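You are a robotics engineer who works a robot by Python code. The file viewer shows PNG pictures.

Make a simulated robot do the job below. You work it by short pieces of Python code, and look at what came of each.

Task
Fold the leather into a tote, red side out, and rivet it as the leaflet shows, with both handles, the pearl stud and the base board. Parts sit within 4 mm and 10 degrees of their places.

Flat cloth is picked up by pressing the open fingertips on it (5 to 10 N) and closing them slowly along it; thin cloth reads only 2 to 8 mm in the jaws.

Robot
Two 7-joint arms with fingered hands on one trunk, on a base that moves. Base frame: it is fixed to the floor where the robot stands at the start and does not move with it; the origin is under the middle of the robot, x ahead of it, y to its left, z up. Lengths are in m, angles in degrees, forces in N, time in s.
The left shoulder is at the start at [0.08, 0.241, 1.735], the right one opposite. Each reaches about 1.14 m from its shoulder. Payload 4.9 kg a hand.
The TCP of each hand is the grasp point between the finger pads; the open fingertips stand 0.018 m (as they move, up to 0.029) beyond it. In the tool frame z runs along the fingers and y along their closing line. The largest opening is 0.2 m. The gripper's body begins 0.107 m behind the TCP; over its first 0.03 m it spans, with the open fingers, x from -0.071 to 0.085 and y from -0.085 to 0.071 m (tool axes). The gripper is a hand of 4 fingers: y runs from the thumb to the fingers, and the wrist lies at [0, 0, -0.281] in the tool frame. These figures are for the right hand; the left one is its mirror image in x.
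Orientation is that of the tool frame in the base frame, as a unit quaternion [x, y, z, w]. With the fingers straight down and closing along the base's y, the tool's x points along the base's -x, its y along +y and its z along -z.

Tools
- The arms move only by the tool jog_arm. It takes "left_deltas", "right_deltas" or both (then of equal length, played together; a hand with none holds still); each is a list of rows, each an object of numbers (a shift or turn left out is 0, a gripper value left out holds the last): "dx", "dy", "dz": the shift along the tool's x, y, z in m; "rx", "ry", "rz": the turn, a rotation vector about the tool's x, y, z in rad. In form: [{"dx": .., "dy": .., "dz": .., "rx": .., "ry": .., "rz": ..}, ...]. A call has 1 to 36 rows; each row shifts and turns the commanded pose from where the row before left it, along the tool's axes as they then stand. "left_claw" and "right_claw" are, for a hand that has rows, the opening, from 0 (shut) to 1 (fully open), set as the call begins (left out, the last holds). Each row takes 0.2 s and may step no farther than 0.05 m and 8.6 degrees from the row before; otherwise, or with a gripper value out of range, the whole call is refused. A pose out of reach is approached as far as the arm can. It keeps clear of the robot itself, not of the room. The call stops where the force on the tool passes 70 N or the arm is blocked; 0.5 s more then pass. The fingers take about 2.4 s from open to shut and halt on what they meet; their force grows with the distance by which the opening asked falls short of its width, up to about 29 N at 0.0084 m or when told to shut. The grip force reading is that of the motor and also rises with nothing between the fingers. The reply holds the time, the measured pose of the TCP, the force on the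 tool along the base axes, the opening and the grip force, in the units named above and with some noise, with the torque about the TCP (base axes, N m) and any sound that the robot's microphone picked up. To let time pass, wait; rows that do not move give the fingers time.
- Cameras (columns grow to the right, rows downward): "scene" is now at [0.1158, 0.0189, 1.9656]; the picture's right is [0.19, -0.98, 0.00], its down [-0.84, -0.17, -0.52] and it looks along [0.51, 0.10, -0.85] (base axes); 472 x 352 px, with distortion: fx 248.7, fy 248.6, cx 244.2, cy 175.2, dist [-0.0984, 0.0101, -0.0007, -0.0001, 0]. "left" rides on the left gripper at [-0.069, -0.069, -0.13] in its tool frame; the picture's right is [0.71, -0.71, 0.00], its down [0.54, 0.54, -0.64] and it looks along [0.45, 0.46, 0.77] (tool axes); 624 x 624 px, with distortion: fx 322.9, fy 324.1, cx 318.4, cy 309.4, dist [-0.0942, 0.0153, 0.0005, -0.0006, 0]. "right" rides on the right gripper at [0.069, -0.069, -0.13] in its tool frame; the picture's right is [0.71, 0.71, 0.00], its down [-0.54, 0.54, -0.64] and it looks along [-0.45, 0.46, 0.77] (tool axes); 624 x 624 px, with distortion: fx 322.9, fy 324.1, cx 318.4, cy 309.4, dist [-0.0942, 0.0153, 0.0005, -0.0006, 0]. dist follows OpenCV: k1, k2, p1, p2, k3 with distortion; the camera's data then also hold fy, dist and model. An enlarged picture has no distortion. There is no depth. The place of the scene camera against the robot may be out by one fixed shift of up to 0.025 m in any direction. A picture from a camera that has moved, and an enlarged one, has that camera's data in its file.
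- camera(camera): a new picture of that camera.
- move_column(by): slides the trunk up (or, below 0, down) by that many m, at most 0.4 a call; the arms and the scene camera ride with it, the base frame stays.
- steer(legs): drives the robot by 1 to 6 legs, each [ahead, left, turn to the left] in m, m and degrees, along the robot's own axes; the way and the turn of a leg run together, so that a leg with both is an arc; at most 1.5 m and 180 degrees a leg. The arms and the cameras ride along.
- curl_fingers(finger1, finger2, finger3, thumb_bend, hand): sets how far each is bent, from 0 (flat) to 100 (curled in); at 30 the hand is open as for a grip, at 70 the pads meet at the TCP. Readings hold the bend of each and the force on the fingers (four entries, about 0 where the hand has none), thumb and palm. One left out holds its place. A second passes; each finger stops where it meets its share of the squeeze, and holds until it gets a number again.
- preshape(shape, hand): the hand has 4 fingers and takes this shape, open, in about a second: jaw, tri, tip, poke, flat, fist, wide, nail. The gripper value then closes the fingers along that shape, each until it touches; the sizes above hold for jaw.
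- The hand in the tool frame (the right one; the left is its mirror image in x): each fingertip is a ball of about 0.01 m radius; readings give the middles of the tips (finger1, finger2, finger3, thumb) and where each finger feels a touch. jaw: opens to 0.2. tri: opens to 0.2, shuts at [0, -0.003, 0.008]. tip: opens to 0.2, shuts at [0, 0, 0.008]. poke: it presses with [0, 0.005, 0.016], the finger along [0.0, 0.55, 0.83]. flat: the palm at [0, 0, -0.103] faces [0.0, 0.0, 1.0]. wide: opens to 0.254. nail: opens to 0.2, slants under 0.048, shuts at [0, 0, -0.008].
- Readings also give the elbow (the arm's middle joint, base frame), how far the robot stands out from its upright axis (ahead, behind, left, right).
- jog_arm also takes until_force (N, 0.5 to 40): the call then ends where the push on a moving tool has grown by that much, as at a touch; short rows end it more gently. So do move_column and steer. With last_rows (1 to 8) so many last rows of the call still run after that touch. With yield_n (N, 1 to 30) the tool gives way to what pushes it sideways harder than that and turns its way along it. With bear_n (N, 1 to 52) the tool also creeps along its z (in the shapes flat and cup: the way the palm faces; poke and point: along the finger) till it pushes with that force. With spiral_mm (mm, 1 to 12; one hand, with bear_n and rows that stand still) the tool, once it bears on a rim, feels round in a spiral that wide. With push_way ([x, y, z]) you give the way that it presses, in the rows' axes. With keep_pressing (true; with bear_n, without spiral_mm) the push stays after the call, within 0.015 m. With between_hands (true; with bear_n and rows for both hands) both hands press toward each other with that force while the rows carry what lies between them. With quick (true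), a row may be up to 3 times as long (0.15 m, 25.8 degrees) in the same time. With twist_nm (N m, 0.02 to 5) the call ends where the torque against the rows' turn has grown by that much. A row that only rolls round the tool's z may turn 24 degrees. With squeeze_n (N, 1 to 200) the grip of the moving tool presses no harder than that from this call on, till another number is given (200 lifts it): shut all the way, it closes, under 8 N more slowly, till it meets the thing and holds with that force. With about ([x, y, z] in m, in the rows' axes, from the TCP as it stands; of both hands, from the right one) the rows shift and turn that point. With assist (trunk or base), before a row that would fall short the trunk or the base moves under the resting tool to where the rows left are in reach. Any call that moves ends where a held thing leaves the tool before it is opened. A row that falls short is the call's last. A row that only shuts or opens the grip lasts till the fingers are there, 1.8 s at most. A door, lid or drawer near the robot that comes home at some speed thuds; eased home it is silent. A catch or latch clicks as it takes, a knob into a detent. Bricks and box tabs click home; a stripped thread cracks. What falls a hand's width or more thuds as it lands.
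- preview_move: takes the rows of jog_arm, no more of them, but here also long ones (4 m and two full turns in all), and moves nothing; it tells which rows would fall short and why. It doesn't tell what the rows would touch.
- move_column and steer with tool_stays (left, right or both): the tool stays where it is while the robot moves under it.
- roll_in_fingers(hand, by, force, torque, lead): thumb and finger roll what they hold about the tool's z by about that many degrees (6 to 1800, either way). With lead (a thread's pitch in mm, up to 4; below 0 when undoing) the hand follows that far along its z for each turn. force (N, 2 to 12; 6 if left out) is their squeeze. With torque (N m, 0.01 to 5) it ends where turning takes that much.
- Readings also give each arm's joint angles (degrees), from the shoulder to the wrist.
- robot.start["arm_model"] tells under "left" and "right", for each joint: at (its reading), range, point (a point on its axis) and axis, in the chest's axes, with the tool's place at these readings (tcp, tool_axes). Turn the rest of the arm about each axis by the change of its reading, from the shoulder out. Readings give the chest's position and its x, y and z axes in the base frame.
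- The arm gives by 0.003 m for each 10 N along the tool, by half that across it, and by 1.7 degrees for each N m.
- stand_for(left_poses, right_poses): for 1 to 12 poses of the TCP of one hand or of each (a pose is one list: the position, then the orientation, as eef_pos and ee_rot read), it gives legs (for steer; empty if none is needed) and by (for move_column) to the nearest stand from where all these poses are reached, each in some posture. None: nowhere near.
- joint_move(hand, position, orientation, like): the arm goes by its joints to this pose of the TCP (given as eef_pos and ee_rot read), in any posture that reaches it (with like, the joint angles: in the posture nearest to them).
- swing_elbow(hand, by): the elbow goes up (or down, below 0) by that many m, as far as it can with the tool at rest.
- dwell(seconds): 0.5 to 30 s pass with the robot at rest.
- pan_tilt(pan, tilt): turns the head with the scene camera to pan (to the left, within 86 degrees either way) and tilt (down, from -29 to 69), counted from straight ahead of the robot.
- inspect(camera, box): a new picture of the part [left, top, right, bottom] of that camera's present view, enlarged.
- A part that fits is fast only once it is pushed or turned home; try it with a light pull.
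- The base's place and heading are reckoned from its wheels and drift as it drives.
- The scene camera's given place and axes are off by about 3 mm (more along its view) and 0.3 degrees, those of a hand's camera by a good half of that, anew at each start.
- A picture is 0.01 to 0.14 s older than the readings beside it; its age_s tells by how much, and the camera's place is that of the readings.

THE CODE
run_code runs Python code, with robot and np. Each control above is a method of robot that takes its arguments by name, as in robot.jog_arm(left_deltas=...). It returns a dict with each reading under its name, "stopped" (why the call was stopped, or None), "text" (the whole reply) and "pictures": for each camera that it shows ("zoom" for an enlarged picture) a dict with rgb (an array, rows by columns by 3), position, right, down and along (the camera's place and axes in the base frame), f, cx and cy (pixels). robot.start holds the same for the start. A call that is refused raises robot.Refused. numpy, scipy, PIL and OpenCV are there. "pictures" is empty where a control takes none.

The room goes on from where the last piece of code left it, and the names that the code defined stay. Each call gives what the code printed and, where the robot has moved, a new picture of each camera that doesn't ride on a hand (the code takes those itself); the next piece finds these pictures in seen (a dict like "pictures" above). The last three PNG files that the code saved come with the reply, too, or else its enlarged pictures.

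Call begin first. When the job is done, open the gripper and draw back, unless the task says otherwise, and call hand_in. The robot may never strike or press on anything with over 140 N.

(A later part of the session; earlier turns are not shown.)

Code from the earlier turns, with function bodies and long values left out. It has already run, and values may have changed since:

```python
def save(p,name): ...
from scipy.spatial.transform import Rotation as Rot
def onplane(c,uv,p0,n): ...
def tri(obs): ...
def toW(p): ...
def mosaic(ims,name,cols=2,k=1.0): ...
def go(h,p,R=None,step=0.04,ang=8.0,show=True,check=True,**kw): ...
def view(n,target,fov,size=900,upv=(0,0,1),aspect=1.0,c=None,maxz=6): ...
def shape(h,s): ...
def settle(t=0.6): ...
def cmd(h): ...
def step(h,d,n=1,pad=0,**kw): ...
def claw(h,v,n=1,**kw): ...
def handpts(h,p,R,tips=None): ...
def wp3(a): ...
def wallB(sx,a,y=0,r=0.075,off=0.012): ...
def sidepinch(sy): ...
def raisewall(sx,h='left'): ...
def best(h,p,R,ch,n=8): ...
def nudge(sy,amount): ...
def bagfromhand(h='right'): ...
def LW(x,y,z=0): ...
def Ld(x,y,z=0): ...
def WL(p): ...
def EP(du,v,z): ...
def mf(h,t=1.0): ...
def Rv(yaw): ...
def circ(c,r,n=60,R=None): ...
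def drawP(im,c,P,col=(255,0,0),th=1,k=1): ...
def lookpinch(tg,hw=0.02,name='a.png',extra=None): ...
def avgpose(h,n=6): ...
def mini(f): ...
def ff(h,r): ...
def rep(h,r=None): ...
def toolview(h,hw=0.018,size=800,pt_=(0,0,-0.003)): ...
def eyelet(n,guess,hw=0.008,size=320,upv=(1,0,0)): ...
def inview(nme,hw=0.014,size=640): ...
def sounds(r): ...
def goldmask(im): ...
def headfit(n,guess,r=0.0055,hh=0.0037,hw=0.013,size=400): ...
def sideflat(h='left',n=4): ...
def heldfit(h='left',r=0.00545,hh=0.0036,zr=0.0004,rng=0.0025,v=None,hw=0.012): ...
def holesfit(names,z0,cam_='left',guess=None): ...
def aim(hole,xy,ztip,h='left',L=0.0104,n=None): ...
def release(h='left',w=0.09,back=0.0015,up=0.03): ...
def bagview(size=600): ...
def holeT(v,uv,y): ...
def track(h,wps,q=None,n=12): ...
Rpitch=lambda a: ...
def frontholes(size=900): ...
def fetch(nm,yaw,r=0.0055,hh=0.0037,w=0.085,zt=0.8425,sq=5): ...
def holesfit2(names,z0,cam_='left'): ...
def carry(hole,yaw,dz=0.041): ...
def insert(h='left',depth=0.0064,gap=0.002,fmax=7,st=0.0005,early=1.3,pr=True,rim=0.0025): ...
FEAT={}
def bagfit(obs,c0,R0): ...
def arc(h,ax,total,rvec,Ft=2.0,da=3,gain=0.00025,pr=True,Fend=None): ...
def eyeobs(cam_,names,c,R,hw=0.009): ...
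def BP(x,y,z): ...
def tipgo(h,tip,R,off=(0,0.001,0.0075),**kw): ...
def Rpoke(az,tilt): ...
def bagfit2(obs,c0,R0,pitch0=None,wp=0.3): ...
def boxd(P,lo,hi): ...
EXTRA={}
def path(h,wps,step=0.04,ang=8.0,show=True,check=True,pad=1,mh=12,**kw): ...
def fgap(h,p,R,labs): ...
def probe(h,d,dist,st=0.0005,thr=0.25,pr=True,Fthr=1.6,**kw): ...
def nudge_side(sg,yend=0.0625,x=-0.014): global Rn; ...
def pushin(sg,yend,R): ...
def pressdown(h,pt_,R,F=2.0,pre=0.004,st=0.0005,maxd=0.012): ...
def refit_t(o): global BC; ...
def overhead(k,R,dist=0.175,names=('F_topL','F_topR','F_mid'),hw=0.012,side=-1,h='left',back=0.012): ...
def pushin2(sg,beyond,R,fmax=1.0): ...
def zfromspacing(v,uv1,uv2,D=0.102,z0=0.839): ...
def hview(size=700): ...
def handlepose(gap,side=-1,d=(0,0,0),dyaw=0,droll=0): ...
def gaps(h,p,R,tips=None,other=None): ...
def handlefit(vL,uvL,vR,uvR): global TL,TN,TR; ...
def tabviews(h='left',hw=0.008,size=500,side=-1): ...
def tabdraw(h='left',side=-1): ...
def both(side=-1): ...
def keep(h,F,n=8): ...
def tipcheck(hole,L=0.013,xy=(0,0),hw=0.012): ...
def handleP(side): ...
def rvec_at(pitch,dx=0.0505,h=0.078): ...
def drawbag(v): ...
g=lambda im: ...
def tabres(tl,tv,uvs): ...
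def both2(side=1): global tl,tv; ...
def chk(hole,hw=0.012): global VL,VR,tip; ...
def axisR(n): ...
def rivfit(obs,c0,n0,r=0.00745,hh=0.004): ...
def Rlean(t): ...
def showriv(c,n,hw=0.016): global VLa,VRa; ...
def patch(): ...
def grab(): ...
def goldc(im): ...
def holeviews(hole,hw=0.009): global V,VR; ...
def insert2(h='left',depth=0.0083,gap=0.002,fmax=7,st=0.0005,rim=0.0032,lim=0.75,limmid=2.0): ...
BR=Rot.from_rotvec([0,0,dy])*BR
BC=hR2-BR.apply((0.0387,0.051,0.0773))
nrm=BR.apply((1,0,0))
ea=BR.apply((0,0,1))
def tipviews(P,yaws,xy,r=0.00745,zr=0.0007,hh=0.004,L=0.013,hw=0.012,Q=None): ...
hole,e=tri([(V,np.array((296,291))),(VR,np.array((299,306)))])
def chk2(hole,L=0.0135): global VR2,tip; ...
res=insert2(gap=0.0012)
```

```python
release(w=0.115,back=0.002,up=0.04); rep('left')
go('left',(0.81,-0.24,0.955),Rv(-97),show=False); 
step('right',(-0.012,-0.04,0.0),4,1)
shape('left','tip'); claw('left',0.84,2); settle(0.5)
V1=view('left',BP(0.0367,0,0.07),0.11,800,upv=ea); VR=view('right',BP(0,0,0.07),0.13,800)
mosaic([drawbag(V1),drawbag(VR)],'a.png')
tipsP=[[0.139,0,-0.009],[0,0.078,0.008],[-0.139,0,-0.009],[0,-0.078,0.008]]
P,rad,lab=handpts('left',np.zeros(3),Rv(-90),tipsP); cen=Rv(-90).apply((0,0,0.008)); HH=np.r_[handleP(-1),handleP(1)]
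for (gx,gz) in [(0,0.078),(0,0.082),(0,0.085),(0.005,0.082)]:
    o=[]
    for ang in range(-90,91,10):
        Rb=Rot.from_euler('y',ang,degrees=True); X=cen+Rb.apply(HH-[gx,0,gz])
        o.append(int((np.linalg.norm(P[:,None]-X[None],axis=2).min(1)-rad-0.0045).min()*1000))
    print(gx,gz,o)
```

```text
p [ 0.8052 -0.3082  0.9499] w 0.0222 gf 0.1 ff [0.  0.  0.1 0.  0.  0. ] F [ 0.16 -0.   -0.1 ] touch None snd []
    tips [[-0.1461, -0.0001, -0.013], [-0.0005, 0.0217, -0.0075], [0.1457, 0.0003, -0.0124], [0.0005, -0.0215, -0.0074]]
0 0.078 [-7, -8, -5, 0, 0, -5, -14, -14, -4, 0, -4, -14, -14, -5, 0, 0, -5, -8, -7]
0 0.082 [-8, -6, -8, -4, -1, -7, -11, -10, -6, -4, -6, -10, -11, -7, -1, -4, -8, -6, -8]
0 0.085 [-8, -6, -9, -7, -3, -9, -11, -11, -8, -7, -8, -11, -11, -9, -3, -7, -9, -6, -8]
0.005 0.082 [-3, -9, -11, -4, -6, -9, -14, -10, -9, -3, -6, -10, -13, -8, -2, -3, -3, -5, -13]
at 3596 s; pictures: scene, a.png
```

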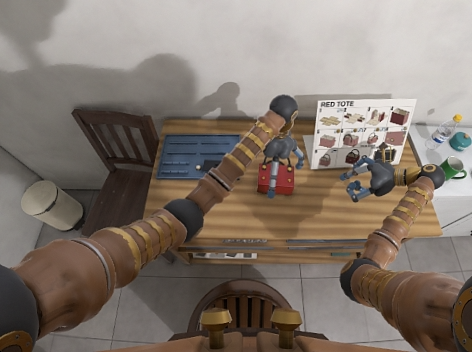

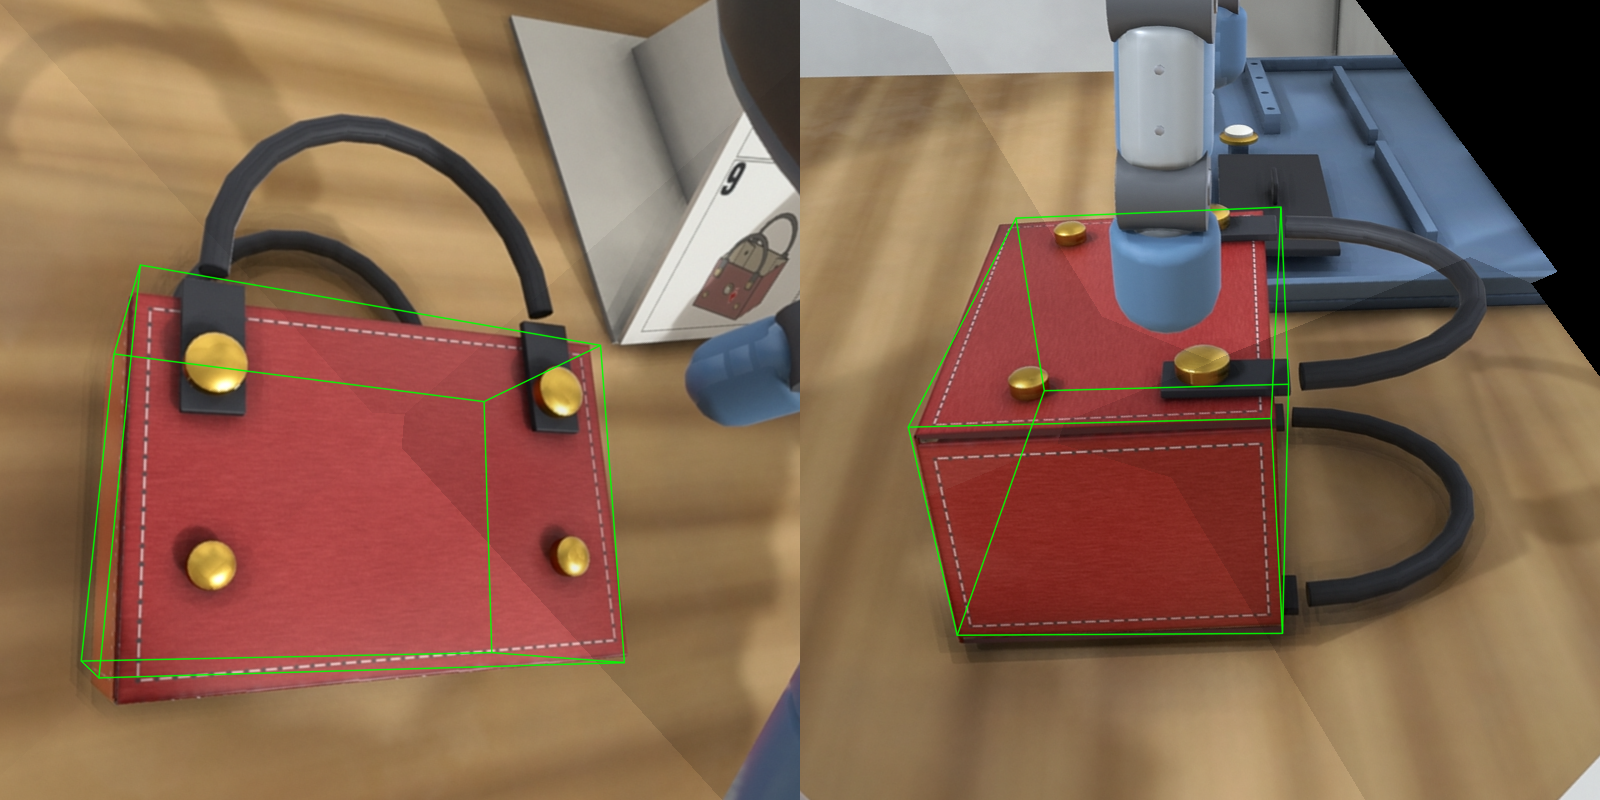

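```python
tipsP=[[-0.139,0,-0.009],[0,0.078,0.008],[0.139,0,-0.009],[0,-0.078,0.008]]
P,rad,lab=handpts('left',np.zeros(3),Rv(-90),tipsP)
for (gx,gz) in [(0,0.078),(0,0.082),(0,0.085),(0.005,0.082)]:
    o=[]
    for ang in range(-90,91,10):
        Rb=Rot.from_euler('y',ang,degrees=True); X=cen+Rb.apply(HH-[gx,0,gz])
        o.append(int((np.linalg.norm(P[:,None]-X[None],axis=2).min(1)-rad-0.0045).min()*1000))
    print(gx,gz,o)
for s_,nm in ((1,'B'),(-1,'F')):
    for sy,ny in ((1,'L'),(-1,'R')):
        FEAT[nm+'hs'+ny]=np.array([s_*(0.0367+0.0037),sy*0.051,0.0292]); FEAT[nm+'hl'+ny]=np.array([s_*(0.0387+0.0045),sy*0.051,0.0773])
obs=[(V1,'BhlR',(216,362)),(V1,'BhlL',(561,391)),(V1,'BhsR',(212,565)),(V1,'BhsL',(573,555)),(VR,'BhlL',(1202-800,359)),(VR,'BhsL',(1028-800,378)),(VR,'BhsR',(1070-800,231))]
BC,BR=bagfit2(obs,BC,BR,pitch0=4.0,wp=1.0)
mosaic([drawbag(V1),drawbag(VR)],'a.png')
```

```text
0 0.078 [17, 14, 13, 15, 19, 18, 14, 13, 14, 18, 14, 13, 14, 18, 19, 15, 13, 14, 17]
0 0.082 [18, 18, 17, 18, 20, 22, 18, 17, 18, 21, 18, 17, 18, 22, 20, 18, 17, 18, 18]
0 0.085 [19, 18, 19, 19, 20, 22, 21, 19, 20, 23, 20, 19, 21, 22, 20, 19, 19, 18, 19]
0.005 0.082 [18, 18, 18, 18, 19, 20, 17, 14, 15, 17, 20, 18, 15, 19, 21, 17, 14, 14, 17]
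bag c [ 0.7382 -0.2511  0.8618] y [-0.075 -0.997  0.004] z [ 0.995 -0.075  0.072] res mm [-0.2 -0.1  0.3 -0.6 -0.4 -0.   0.2 -0.1 -0.2  0.4 -0.2  0.2 -0.3 -0.2  0.2  0.1]
at 3596 s; pictures: a.png
```

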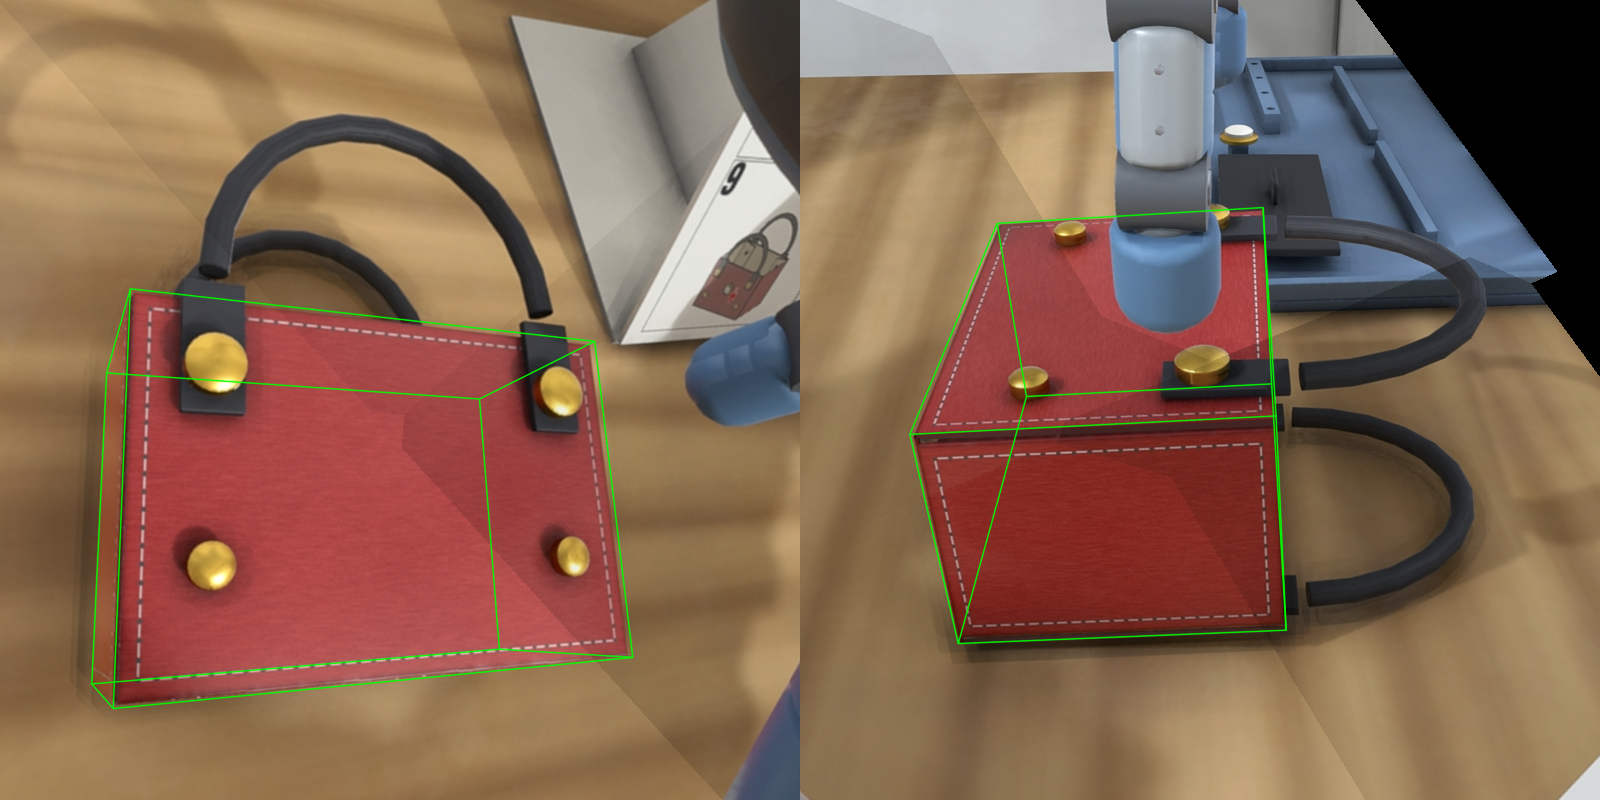

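```python
nrm=BR.apply((1,0,0)); ea=BR.apply((0,0,1)); ew=np.cross(nrm,ea); ew[2]=0; ew/=np.linalg.norm(ew)
yb=np.degrees(np.arctan2(ew[1],ew[0]))-90; Rg=Rv(-90+yb); G0=BP(0,0,0.081); print(yb,G0)
go('left',(G0[0],G0[1],0.95),Rg,step=0.01,show=False)
go('left',G0+[0,0,0.008],Rg,step=0.008,show=False); settle(0.5); r=rep('left'); assert ff('left',r).sum()<0.8
claw('left',0.0,6,squeeze_n=3); rep('left'); sideflat(); r=rep('left')
eu=np.array([ew[1],-ew[0],0]); axv=np.cross(eu,[0,0,1])
E=BP(-0.0355,0,0); E[2]=0.82
print(E+rvec_at(10,0.0355,0.081),cmd('left')[0]-[0,0,0.008])
for pt_ in (10,16,22,28,34,40,46,52):
    tgt=E+rvec_at(pt_,0.0355,0.081)+[0,0,0.008]
    r=step('left',tgt-cmd('left')[0],2,3); F=toW(r['left_mean force']); print(pt_,np.round(cmd('left')[0],4),np.round(F,1),ff('left',r),sounds(r))
    if np.linalg.norm(F)>3.5: break
VR=view('right',(0.75,-0.255,0.88),0.16,800); save(VR,'a.png')
```

```text
-4.303739467051145 [ 0.8188 -0.2571  0.8676]
p [ 0.8191 -0.2574  0.8752] w 0.166 gf 0.1 ff [0.1 0.1 0.  0.  0.1 0. ] F [-0.04 -0.01  0.01] touch None snd []
    tips [[-0.1458, 0.0007, -0.0136], [-0.0003, 0.0929, 0.0086], [0.1454, 0.0002, -0.0143], [0.0, -0.0939, 0.0086]]
p [ 0.8191 -0.2574  0.8752] w 0.1355 gf 3.4 ff [0.1 3.  0.  0.  2.6 0.1] F [-0.11 -0.33  0.09] touch [None, [0.0009, 0.0678, 0.0079], None, [0.0007, -0.0735, 0.0088]] snd []
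    tips [[-0.1322, 0.0004, -0.0019], [0.0002, 0.0762, 0.0084], [0.131, -0.0003, -0.0018], [0.0003, -0.0813, 0.0078]]
bend [8.0, 44.0, 9.0, 42.0] [0.1 2.8 0.  0.  2.6 0. ]
p [ 0.8191 -0.2574  0.8752] w 0.147 gf 3.0 ff [0.  2.9 0.1 0.  2.7 0. ] F [-0.3  -0.24  0.39] touch [None, [0.0, 0.0685, 0.008], None, [0.0002, -0.0734, 0.008]] snd []
    tips [[-0.1392, -0.0001, -0.01], [0.0002, 0.0762, 0.0084], [0.1386, -0.0005, -0.0101], [0.0003, -0.0813, 0.0078]]
[ 0.8141 -0.257   0.869 ] [ 0.8191 -0.2574  0.8672]
10 [ 0.8142 -0.2571  0.8768] [ 0.3 -0.2 -0.3] [0.  2.8 0.  0.1 2.7 0. ] []
16 [ 0.8086 -0.2567  0.8843] [ 0.1  0.4 -1.2] [0.  2.8 0.1 0.1 2.7 0. ] []
22 [ 0.8025 -0.256   0.8913] [ 0.4 -0.2 -0.7] [0.  2.8 0.1 0.1 2.7 0.1] []
28 [ 0.7955 -0.2555  0.8974] [ 0.1  0.1 -0.5] [0.1 2.8 0.  0.  2.8 0. ] []
34 [ 0.7879 -0.255   0.9028] [-0.2 -0.1 -0.9] [0.1 2.7 0.  0.  2.9 0.1] []
40 [ 0.7799 -0.2543  0.9072] [ 0.4 -0.2 -0.4] [0.  2.7 0.  0.1 3.  0.1] []
46 [ 0.7713 -0.2538  0.9109] [-0.  -0.2 -0.2] [0.  2.9 0.  0.  2.8 0. ] []
52 [ 0.7626 -0.2531  0.9136] [ 0.8 -0.2  0.6] [0.  3.1 0.1 0.  3.  0.1] []
at 3617 s; pictures: scene, a.png
```

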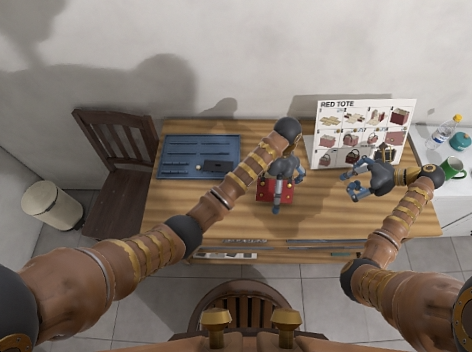

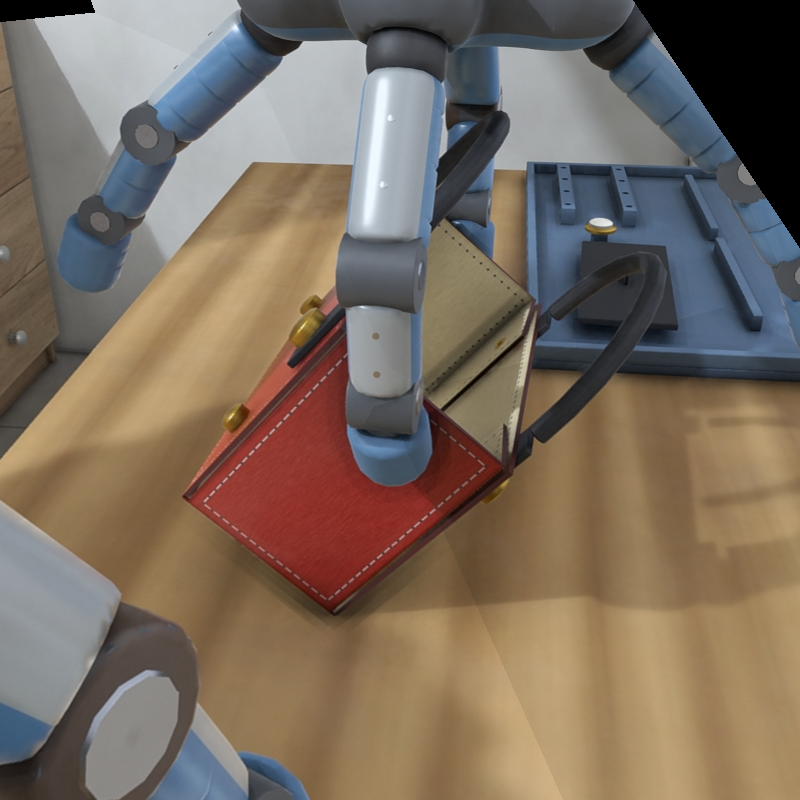

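```python
pin=cmd('left')[0]-[0,0,0.008]; pl0=pin-ew*0.072
A_=[onplane(VR,uv,pl0,ew) for uv in [(335,615),(183,497),(512,474)]]; print(np.round(A_,4))
d=A_[2]-A_[0]; pit=np.degrees(np.arctan2(d[2],d@eu)); d2=A_[1]-A_[0]; pit2=np.degrees(np.arctan2(d2[2],d2@eu))-90; print('pitch',pit,pit2,np.linalg.norm(d))
rv=pin-A_[0]; rv[2]=pin[2]-0.82; rv-=ew*(rv@ew); print(rv,np.linalg.norm(rv))
pit=(pit+pit2)/2
cur=arc('left',axv,27,rv,Ft=2.2,da=3)
cur=arc('left',axv,88-pit-27,cur,Ft=1.6,da=3,Fend=1.0)
VR=view('right',(0.71,-0.255,0.88),0.16,800); save(VR,'a.png')
```

```text
[[ 0.7344 -0.3231  0.8258]
 [ 0.6803 -0.3191  0.8713]
 [ 0.7956 -0.3277  0.8964]]
pitch 49.00466511566989 50.012739225238704 0.09350172723360035
[ 0.0228 -0.0017  0.0856] 0.08863481928035319
3 [ 0.758  -0.2529  0.9138] [0.6 0.5 2. ] 2.1 2 [2.9 3.4] []
6 [ 0.7535 -0.2525  0.9146] [ 0.4 -0.8  2.1] 2.1 0 [3.5 2.5] []
9 [ 0.749  -0.2522  0.9152] [ 0.2 -1.4  2. ] 2.1 0 [3.6 2.4] []
12 [ 0.7444 -0.2518  0.9155] [ 0.  -0.5  1.9] 1.9 0 [3.1 2.9] []
15 [ 0.7399 -0.2515  0.9155] [0.  0.6 2.2] 2.2 0 [2.8 3.4] []
18 [ 0.7353 -0.2512  0.9154] [ 0.1 -0.2  2.7] 2.7 0 [3.2 3. ] []
21 [ 0.7307 -0.2508  0.9151] [-0.1  0.2  2.7] 2.7 0 [3.2 3.1] []
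24 [ 0.7262 -0.2505  0.9147] [-0.3  0.3  1.8] 1.9 0 [2.9 3.2] []
27 [ 0.7217 -0.2501  0.9137] [-0.5  0.5  2.6] 2.7 0 [3.  3.2] []
3 [ 0.7174 -0.25    0.9127] [-0.7  0.   1.9] 2.0 0 [3.2 3. ] []
6 [ 0.713  -0.2498  0.9116] [-0.6 -0.4  0.5] 0.6 0 [3.2 2.8] []
9 [ 0.7089 -0.2495  0.91  ] [-0.5  0.5  1.7] 1.8 0 [2.8 3.2] []
11 [ 0.7048 -0.2492  0.9086] [-0.6 -0.4  0.7] 0.9 0 [3.3 2.7] []
at 3631 s; pictures: scene, a.png
```

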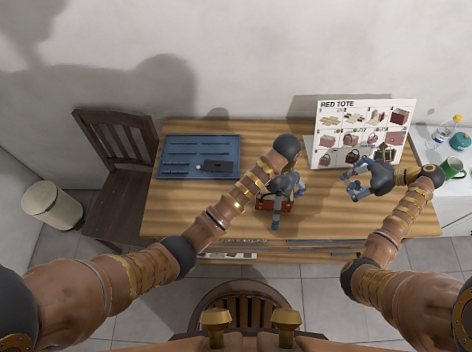

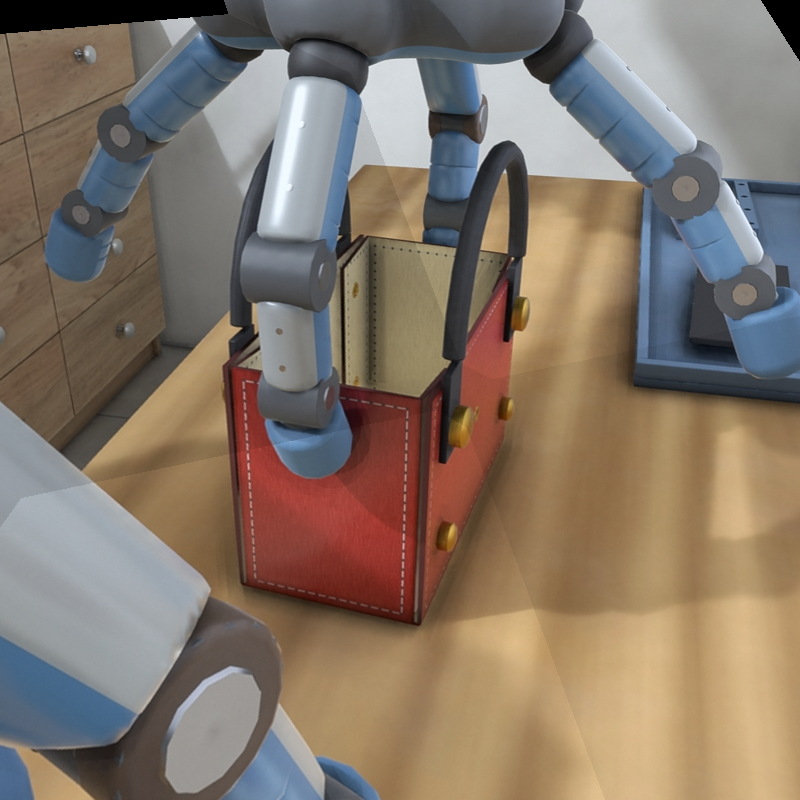

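```python
step('left',(0,0,0.012),4,2); r=rep('left')
p,R=cmd('left'); sv=dict(EXTRA); EXTRA.clear()
c_=(0.708,-0.25,p[2])
path('left',[(c_,Rg),(c_,Rv(0)),(c_,Rv(90))],step=0.01,ang=6,show=False); settle(0.6); rep('left')
step('left',(0,0,-0.006),3,1)
for i in range(24):
    r=step('left',(0,0,-0.0006),1,3); F=toW(r['left_mean force'])
    if F[2]>0: print(i,np.round(cmd('left')[0],4),np.round(F,1))
    if F[2]>2.0: break
VR=view('right',(0.71,-0.25,0.87),0.14,800); save(VR,'a.png'); rep('left')
```

```text
p [ 0.7049 -0.2491  0.9206] w 0.1466 gf 2.3 ff [0.  2.9 0.  0.  2.9 0.1] F [-0.28  0.22 -1.26] touch [None, [-0.0003, 0.0679, 0.0088], None, [-0.0001, -0.0731, 0.008]] snd []
    tips [[-0.1392, -0.0001, -0.01], [-0.0006, 0.0756, 0.0079], [0.1386, -0.0005, -0.0101], [0.0003, -0.0813, 0.0078]]
  near: {'bag': (0, 'f2tip')}
p [ 0.7089 -0.2501  0.9206] w 0.1466 gf 2.5 ff [0.  2.9 0.  0.1 2.9 0.1] F [ 0.26  0.24 -1.16] touch [None, [-0.0005, 0.0681, 0.0077], None, [0.0003, -0.0723, 0.0079]] snd []
    tips [[-0.1392, -0.0001, -0.01], [-0.0006, 0.0756, 0.0079], [0.1386, -0.0005, -0.0101], [0.0003, -0.0813, 0.0078]]
7 [ 0.7088 -0.2498  0.9097] [0.7 0.1 1. ]
8 [ 0.7088 -0.2498  0.9092] [ 1.1 -0.2  2.2]
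p [ 0.7088 -0.2498  0.9092] w 0.1466 gf 3.1 ff [0.  2.9 0.  0.  2.9 0. ] F [ 0.99 -0.12  1.82] touch [None, [-0.0007, 0.0685, 0.0081], None, [0.0006, -0.0734, 0.0082]] snd []
    tips [[-0.1392, -0.0001, -0.01], [0.0004, 0.076, 0.008], [0.1386, -0.0005, -0.0101], [0.0003, -0.0813, 0.0078]]
at 3651 s; pictures: scene, a.png
```

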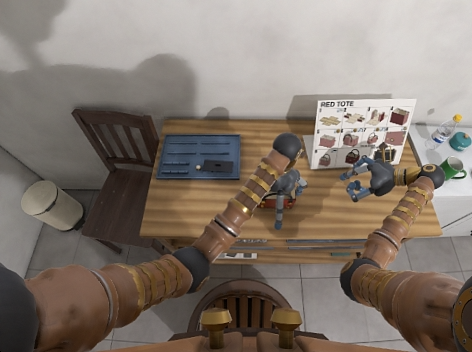

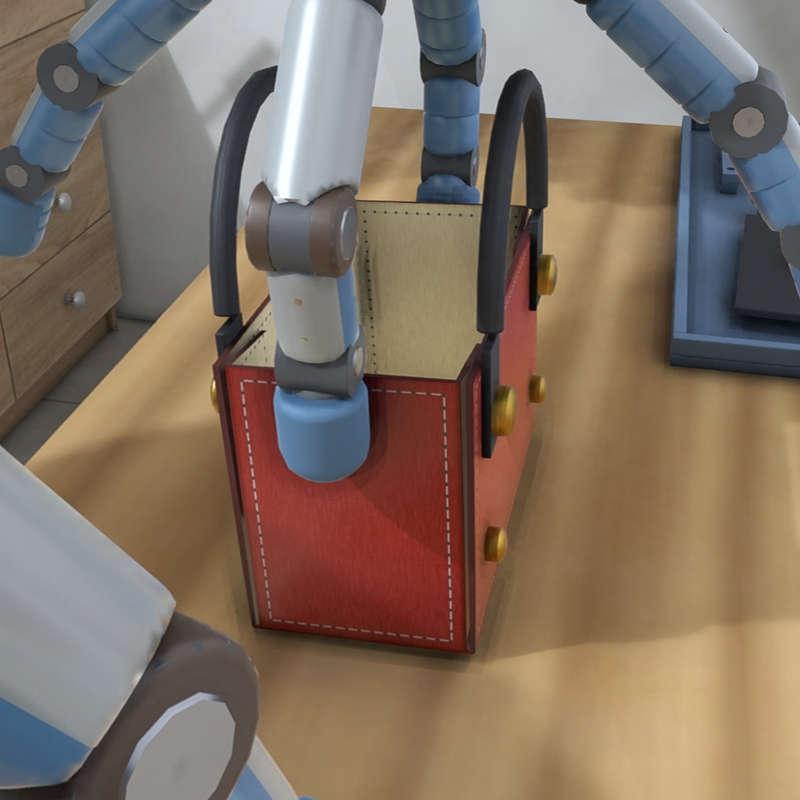

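```python
ew=np.array([0,1.,0]); eu=np.array([1.,0,0]); pin=cmd('left')[0]-[0,0,0.008]; pl0=pin-ew*0.068
A_=[onplane(VR,uv,pl0,ew) for uv in [(254,626),(474,652)]]; print(np.round(A_,4))
d=A_[1]-A_[0]; tl_=np.degrees(np.arctan2(d[2],d[0])); print(tl_,np.linalg.norm(d))
rv=pin-A_[0]; rv[1]=0; rv[2]=pin[2]-0.82
if tl_>0.5: cur=arc('left',np.array([0,1.,0]),tl_,rv,Ft=2.0,da=2)
pin=cmd('left')[0]-[0,0,0.008]
rv=np.array([pin[0]-(A_[1][0]-0.0015),0,pin[2]-0.82]); print(rv)
cur=arc('left',np.array([0,1.,0]),51,rv,Ft=2.6,da=3,Fend=1.5)
VR=view('right',(0.76,-0.255,0.87),0.16,800); save(VR,'a.png'); rep('left')
```

```text
[[ 0.6769 -0.3178  0.8175]
 [ 0.7502 -0.3178  0.8216]]
3.1554678949750157 0.0734483598488774
2 [ 0.711  -0.2498  0.9083] [ 1.6 -0.6  2.5] 2.9 0 [3. 3.] []
3 [ 0.7133 -0.2498  0.9075] [ 0.7 -0.7  2. ] 2.1 0 [3.  3.1] []
[-0.0354  0.      0.0795]
3 [ 0.7174 -0.2498  0.9093] [-1.2 -0.6  1.4] 1.7 0 [2.7 3.1] []
6 [ 0.7218 -0.2498  0.9107] [-0.9 -0.5  1.3] 1.5 0 [2.8 3.2] []
9 [ 0.7262 -0.2498  0.9118] [-1.1 -0.   1.6] 1.8 0 [2.9 3.1] []
12 [ 0.7306 -0.2498  0.9128] [-0.8 -0.6  2.2] 2.3 0 [2.8 3. ] []
15 [ 0.735  -0.2498  0.9136] [-0.8 -0.6  2.3] 2.4 0 [2.8 3.2] []
18 [ 0.7395 -0.2498  0.9142] [-0.9 -0.2  2. ] 2.1 0 [3.1 3.2] []
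21 [ 0.744  -0.2498  0.9145] [-0.6 -0.1  2. ] 2.0 0 [3.1 3.2] []
24 [ 0.7485 -0.2498  0.9146] [-0.  -0.5  2.8] 2.8 0 [2.9 3.3] []
27 [ 0.7531 -0.2498  0.9147] [0.4 0.7 1.9] 1.9 0 [3.1 3. ] []
30 [ 0.7575 -0.2498  0.9143] [0.1 0.4 1.4] 1.4 0 [3.  3.1] []
33 [ 0.762  -0.2497  0.9136] [-0.1 -0.5  1.2] 1.2 0 [3. 3.] []
36 [ 0.7664 -0.2497  0.9126] [ 0.4 -0.5  2.7] 2.8 0 [3.  3.1] []
39 [ 0.7707 -0.2497  0.9119] [ 0.1 -0.6  1. ] 1.0 0 [2.9 3.2] []
42 [ 0.775  -0.2497  0.9105] [0.4 0.  1.3] 1.3 0 [3. 3.] []
45 [ 0.7792 -0.2497  0.909 ] [ 0.7 -0.6  1.3] 1.5 0 [2.9 3.2] []
48 [ 0.7834 -0.2497  0.9072] [1.2 1.5 2.6] 2.8 0 [3.8 2.4] []
51 [ 0.7876 -0.2497  0.9055] [0.7 0.7 0.4] 0.7 0 [3.3 2.7] []
p [ 0.7876 -0.2497  0.9055] w 0.1466 gf 3.1 ff [0.  3.2 0.  0.  2.7 0. ] F [0.71 0.55 1.35] touch [None, [0.0004, 0.0679, 0.0079], None, [0.0005, -0.0733, 0.0078]] snd []
    tips [[-0.1392, -0.0001, -0.01], [-0.0001, 0.0763, 0.0085], [0.1386, -0.0005, -0.0101], [0.0003, -0.0813, 0.0078]]
at 3668 s; pictures: scene, a.png
```

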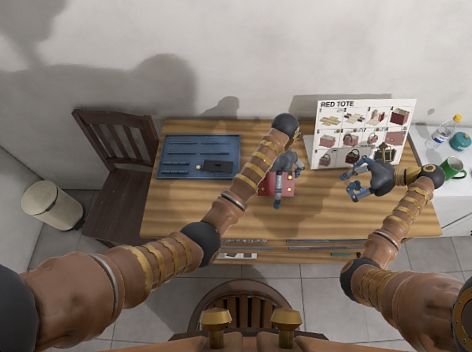

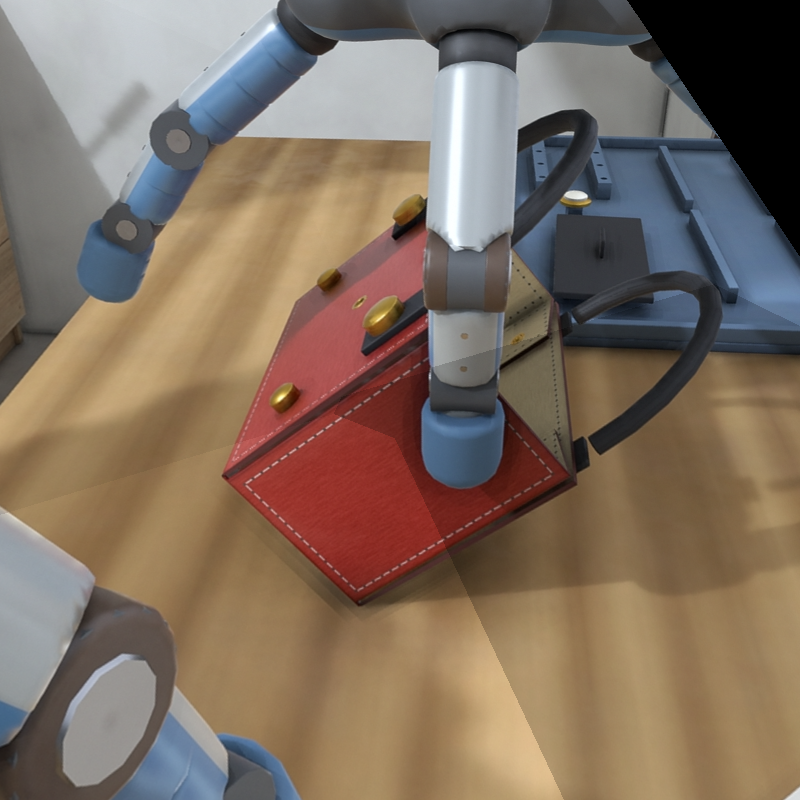

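```python
cur=arc('left',np.array([0,1.,0]),18,cur,Ft=0.9,da=3,pr=False)
p0=cmd('left')[0]; p1=np.array([0.8195,p0[1],0.877]); print(p0)
for i in range(8):
    r=step('left',(p1-p0)/8,1,3); F=toW(r['left_mean force']); print(np.round(cmd('left')[0],4),np.round(F,1),ff('left',r)[[1,4]],sounds(r))
    if np.linalg.norm(F)>3: break
for i in range(12):
    if F[2]>1.2: break
    r=step('left',(0,0,-0.0007),1,3); F=toW(r['left_mean force']); print(np.round(cmd('left')[0],4),np.round(F,1),ff('left',r)[[1,4]],sounds(r))
VR=view('right',(0.79,-0.255,0.86),0.16,800); save(VR,'a.png'); rep('left')
```

```text
[ 0.8091 -0.2497  0.8899]
[ 0.8104 -0.2497  0.8883] [ 1.4 -0.1  1. ] [3.  3.1] []
[ 0.8116 -0.2497  0.8867] [ 1.4 -0.3  0.8] [2.9 3. ] []
[ 0.8129 -0.2497  0.8851] [ 0.8  0.1 -0. ] [3.1 3.1] []
[ 0.8143 -0.2497  0.8834] [0.7 0.4 0.5] [2.9 3. ] []
[ 0.8156 -0.2497  0.8818] [ 0.3 -0.3  0.6] [3.  3.1] []
[ 0.8169 -0.2497  0.8802] [0.1 0.1 0.1] [3. 3.] []
[ 0.8181 -0.2497  0.8786] [ 0.4  0.  -0.4] [3.1 3.1] []
[ 0.8195 -0.2497  0.8769] [ 0.1 -0.3 -0.2] [2.9 3.2] []
[ 0.8195 -0.2497  0.8763] [ 0.2 -0.2 -0.4] [2.8 3.1] []
[ 0.8196 -0.2497  0.8756] [ 0.6 -0.2 -0. ] [3.  3.1] []
[ 0.8196 -0.2497  0.875 ] [ 0.8  0.3 -0.5] [3.1 3.1] []
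[ 0.8197 -0.2497  0.8743] [ 0.3 -0.1  0.9] [3.  3.1] []
[ 0.8197 -0.2497  0.8736] [0.6 0.3 2.3] [3.1 3.1] []
p [ 0.8197 -0.2497  0.8736] w 0.1466 gf 3.3 ff [0.  3.2 0.1 0.  3.1 0. ] F [0.55 0.07 2.33] touch [None, [-0.0002, 0.0683, 0.0083], None, [-0.0001, -0.0732, 0.0081]] snd []
    tips [[-0.1392, -0.0001, -0.01], [-0.0001, 0.0756, 0.0081], [0.1386, -0.0005, -0.0101], [0.0003, -0.0813, 0.0078]]
at 3686 s; pictures: scene, a.png
```

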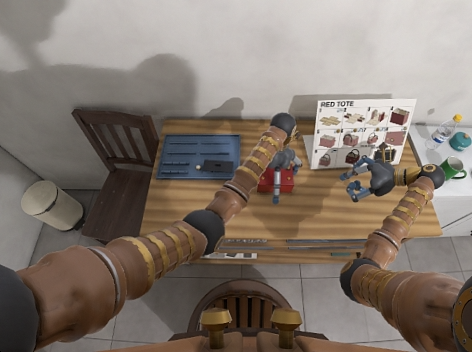

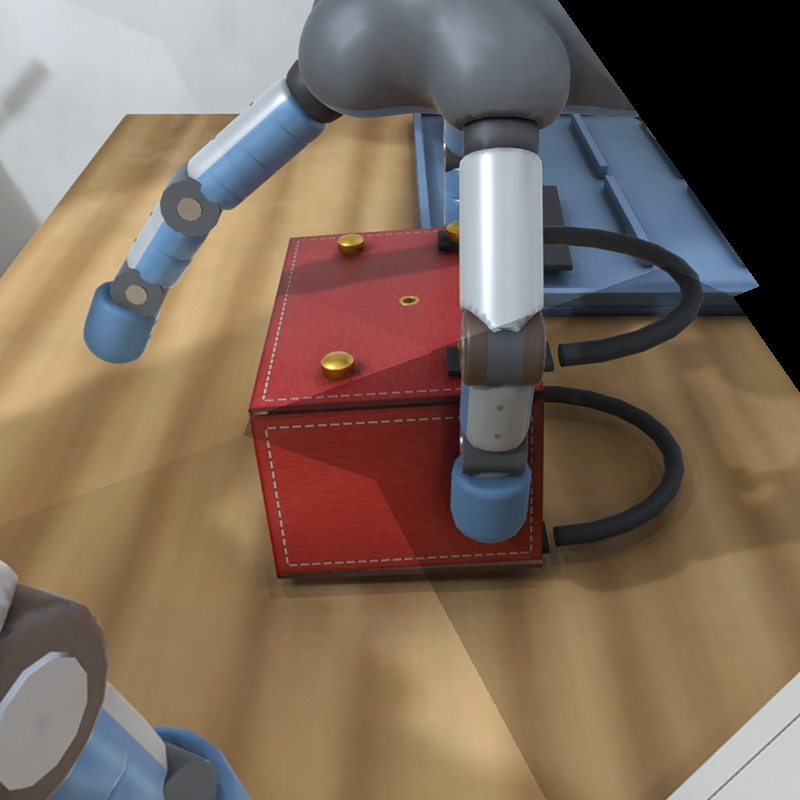

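```python
step('left',(0,0,0.0006),1,1); claw('left',0.84,4); rep('left')
BR=Rot.from_rotvec([0,-np.radians(4.0),0])*Rot.from_matrix(np.c_[[0,0,-1],[0,1,0],[1,0,0]]); BC=np.array([0.7385,-0.2475,0.8618])
EXTRA.update(sv)
step('left',(0,0,0.08),8,1)
path('left',[((0.80,-0.22,0.955),Rv(90)),((0.80,-0.22,0.955),Rv(0)),((0.80,-0.22,0.955),Rv(-70))],show=False); settle(0.6)
V1=view('left',BP(-0.0367,0,0.05),0.085,800,upv=(1,0,0)); VR=view('right',BP(-0.0367,0,0.05),0.085,800)
mosaic([drawbag(V1),drawbag(VR)],'a.png')
o,ims=eyeobs('left',['F_mid'],BC,BR,0.012); o2,_=eyeobs('right',['F_mid'],BC,BR,0.012); print(len(o),len(o2))
```

```text
p [ 0.8197 -0.2497  0.8742] w 0.1675 gf 0.1 ff [0.  0.  0.  0.  0.  0.1] F [ 0.2  -0.01 -0.28] touch None snd []
    tips [[-0.1459, 0.0001, -0.0133], [0.0002, 0.0924, 0.0076], [0.1468, 0.0, -0.013], [0.0009, -0.0943, 0.0081]]
1 1
at 3697 s; pictures: scene, a.png
```

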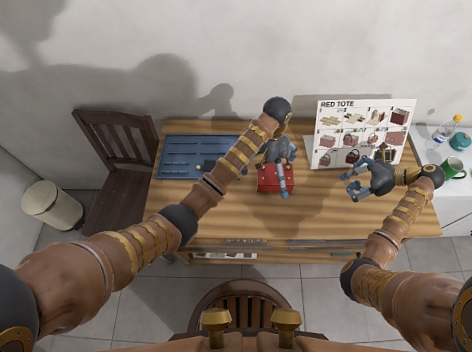

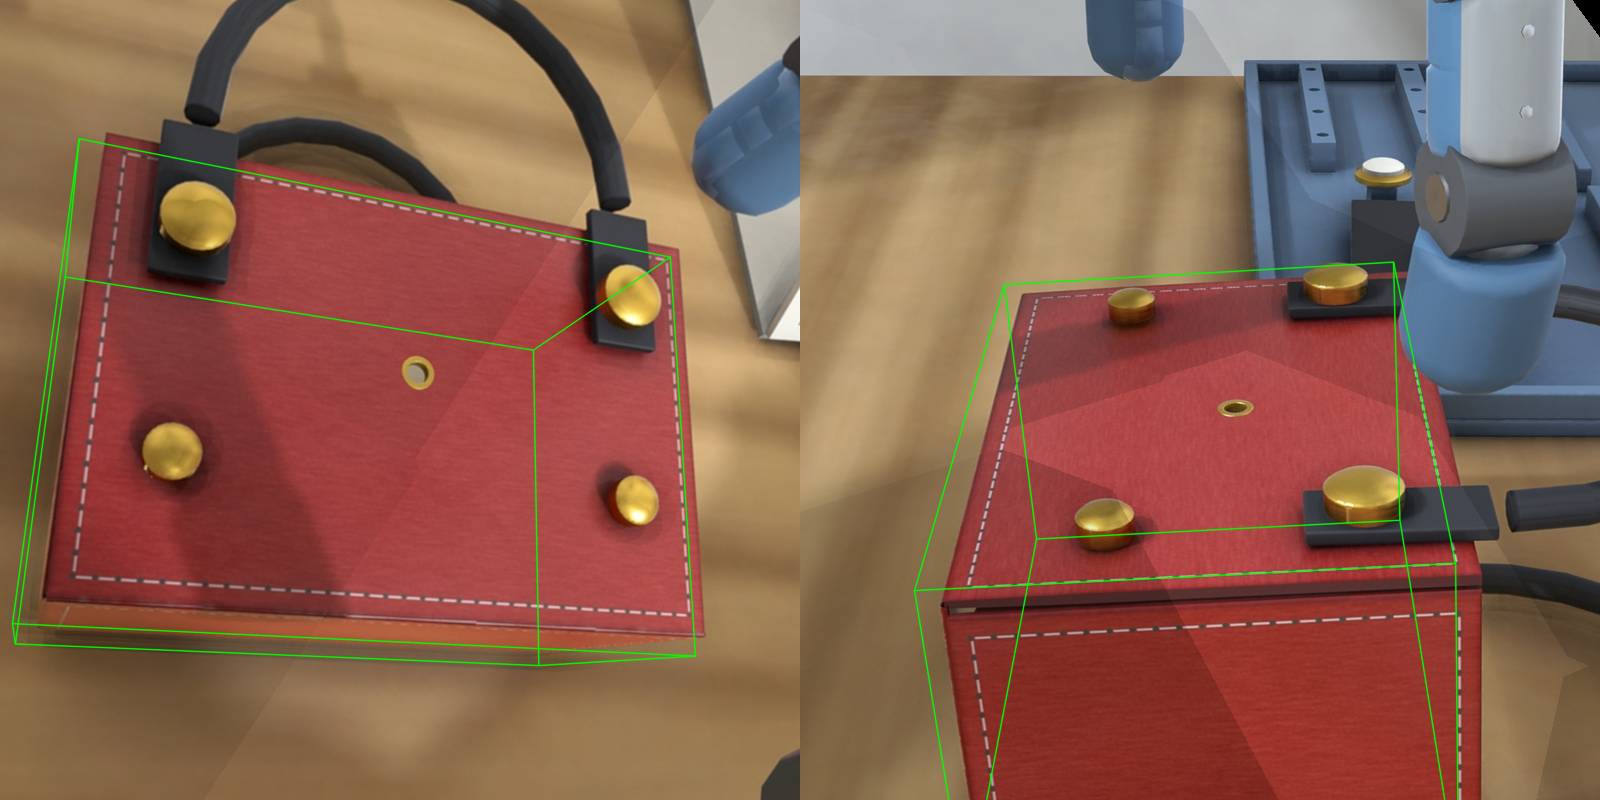

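```python
obs=[(V1,'FhlL',(198,215)),(V1,'FhlR',(633,294)),(V1,'FhsL',(172,451)),(V1,'FhsR',(637,499)),(VR,'FhlR',(1364-800,487)),(VR,'FhsR',(1105-800,515)),(VR,'FhsL',(1132-800,299)),(VR,'FhlL',(1335-800,278))]
BC,BR=bagfit2(obs+o+o2,BC,BR)
nrm=BR.apply((-1,0,0)); ea=BR.apply((0,0,1)); ew=np.cross(nrm,ea); Qn=Rot.from_matrix(np.c_[ea,ew,nrm]); HM=BP(-0.0367,0,0.0532); print(HM,nrm)
PE=np.array([0.8539,0.0739,0.845])
shape('left','nail'); claw('left',0.16,2)
go('left',(0.83,-0.05,0.95),Rv(-70),show=False); go('left',(PE[0]+0.0,PE[1]+0.0,0.90),Rv(-70),step=0.02,show=False); settle(0.6); rep('left')
VP=view('left',PE,0.02,700); VP2=view('right',PE,0.02,700)
mosaic([VP['rgb'],VP2['rgb']],'a.png'); print(VP['position']-PE,VP2['position']-PE)
```

```text
bag c [ 0.7424 -0.252   0.8624] y [-0.002  1.    -0.005] z [0.998 0.002 0.068] res mm [-0.8 -0.3  0.3 -0.4 -0.1 -0.4  0.2 -0.4 -0.3  0.7 -0.6  0.4 -0.5  0.4 -0.2  0.   0.3 -0.5 -0.5  0.4 -0.3]
[ 0.7929 -0.2517  0.9026] [-0.0681  0.0044  0.9977]
p [0.8536 0.0743 0.9004] w 0.0323 gf 0.0 ff [0. 0. 0. 0. 0. 0.] F [-0.02 -0.2  -0.34] touch None snd []
    tips [[-0.144, 0.0007, -0.0117], [0.0, 0.0255, -0.0083], [0.1403, 0.0001, -0.0084], [0.0003, -0.0263, -0.0071]]
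[-0.0891  0.0402  0.1857] [-0.062  -0.6688  0.229 ]
at 3707 s; pictures: scene, a.png
```

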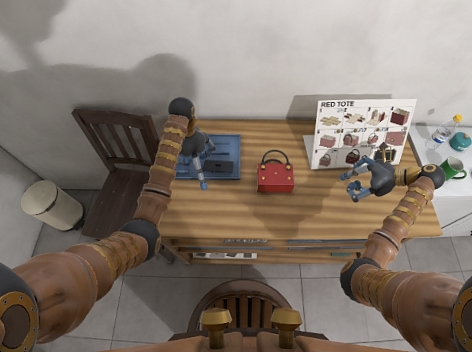

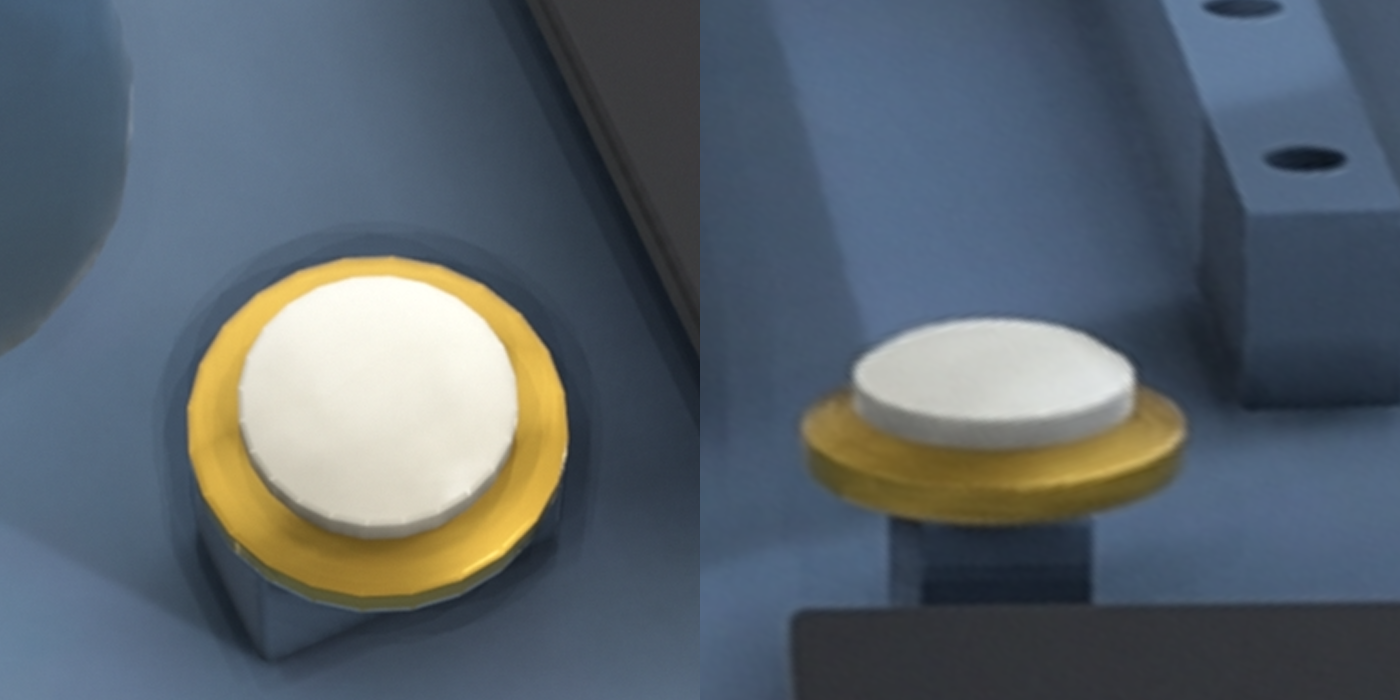

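```python
print(tri([(VP,np.array((378,425))),(VP2,np.array((293,430)))]),tri([(VP,np.array((378,400))),(VP2,np.array((294,377)))]))
PE=tri([(VP,np.array((378,425))),(VP2,np.array((293,430)))])[0]
go('left',(PE[0],PE[1],0.895),Rv(-110),step=0.02,show=False); claw('left',0.15,2)
go('left',(PE[0],PE[1],0.872),Rv(-110),step=0.004,show=False); settle(0.6); rep('left')
def showpearl(c,hw=0.02,n=(0,0,1)):
    global VP,VP2
    n=np.array(n,float); VP=view('left',c,hw,700); VP2=view('right',c,hw,700); ims=[]
    for v in (VP,VP2):
        im=v['rgb'].copy(); drawP(im,v,circ(c,0.0109,R=axisR(n))); drawP(im,v,circ(c+n*0.0032,0.008,R=axisR(n)),(0,255,0)); ims.append(im)
    mosaic(ims,'a.png')
showpearl(PE)
```

```text
(array([0.8507, 0.0734, 0.8405]), [array([1.1, 2.2]), array([ 2.3, -1.1])]) (array([0.8508, 0.0735, 0.8436]), [array([0.9, 1.8]), array([ 1.8, -0.9])])
p [0.8511 0.0737 0.8721] w 0.0302 gf 0.0 ff [0.1 0.  0.  0.  0.  0. ] F [-0.02  0.23 -0.26] touch None snd []
    tips [[-0.1395, 0.0003, -0.0081], [-0.0006, 0.0241, -0.0072], [0.1459, 0.0002, -0.0135], [-0.0002, -0.0239, -0.0073]]
at 3712 s; pictures: scene, a.png
```

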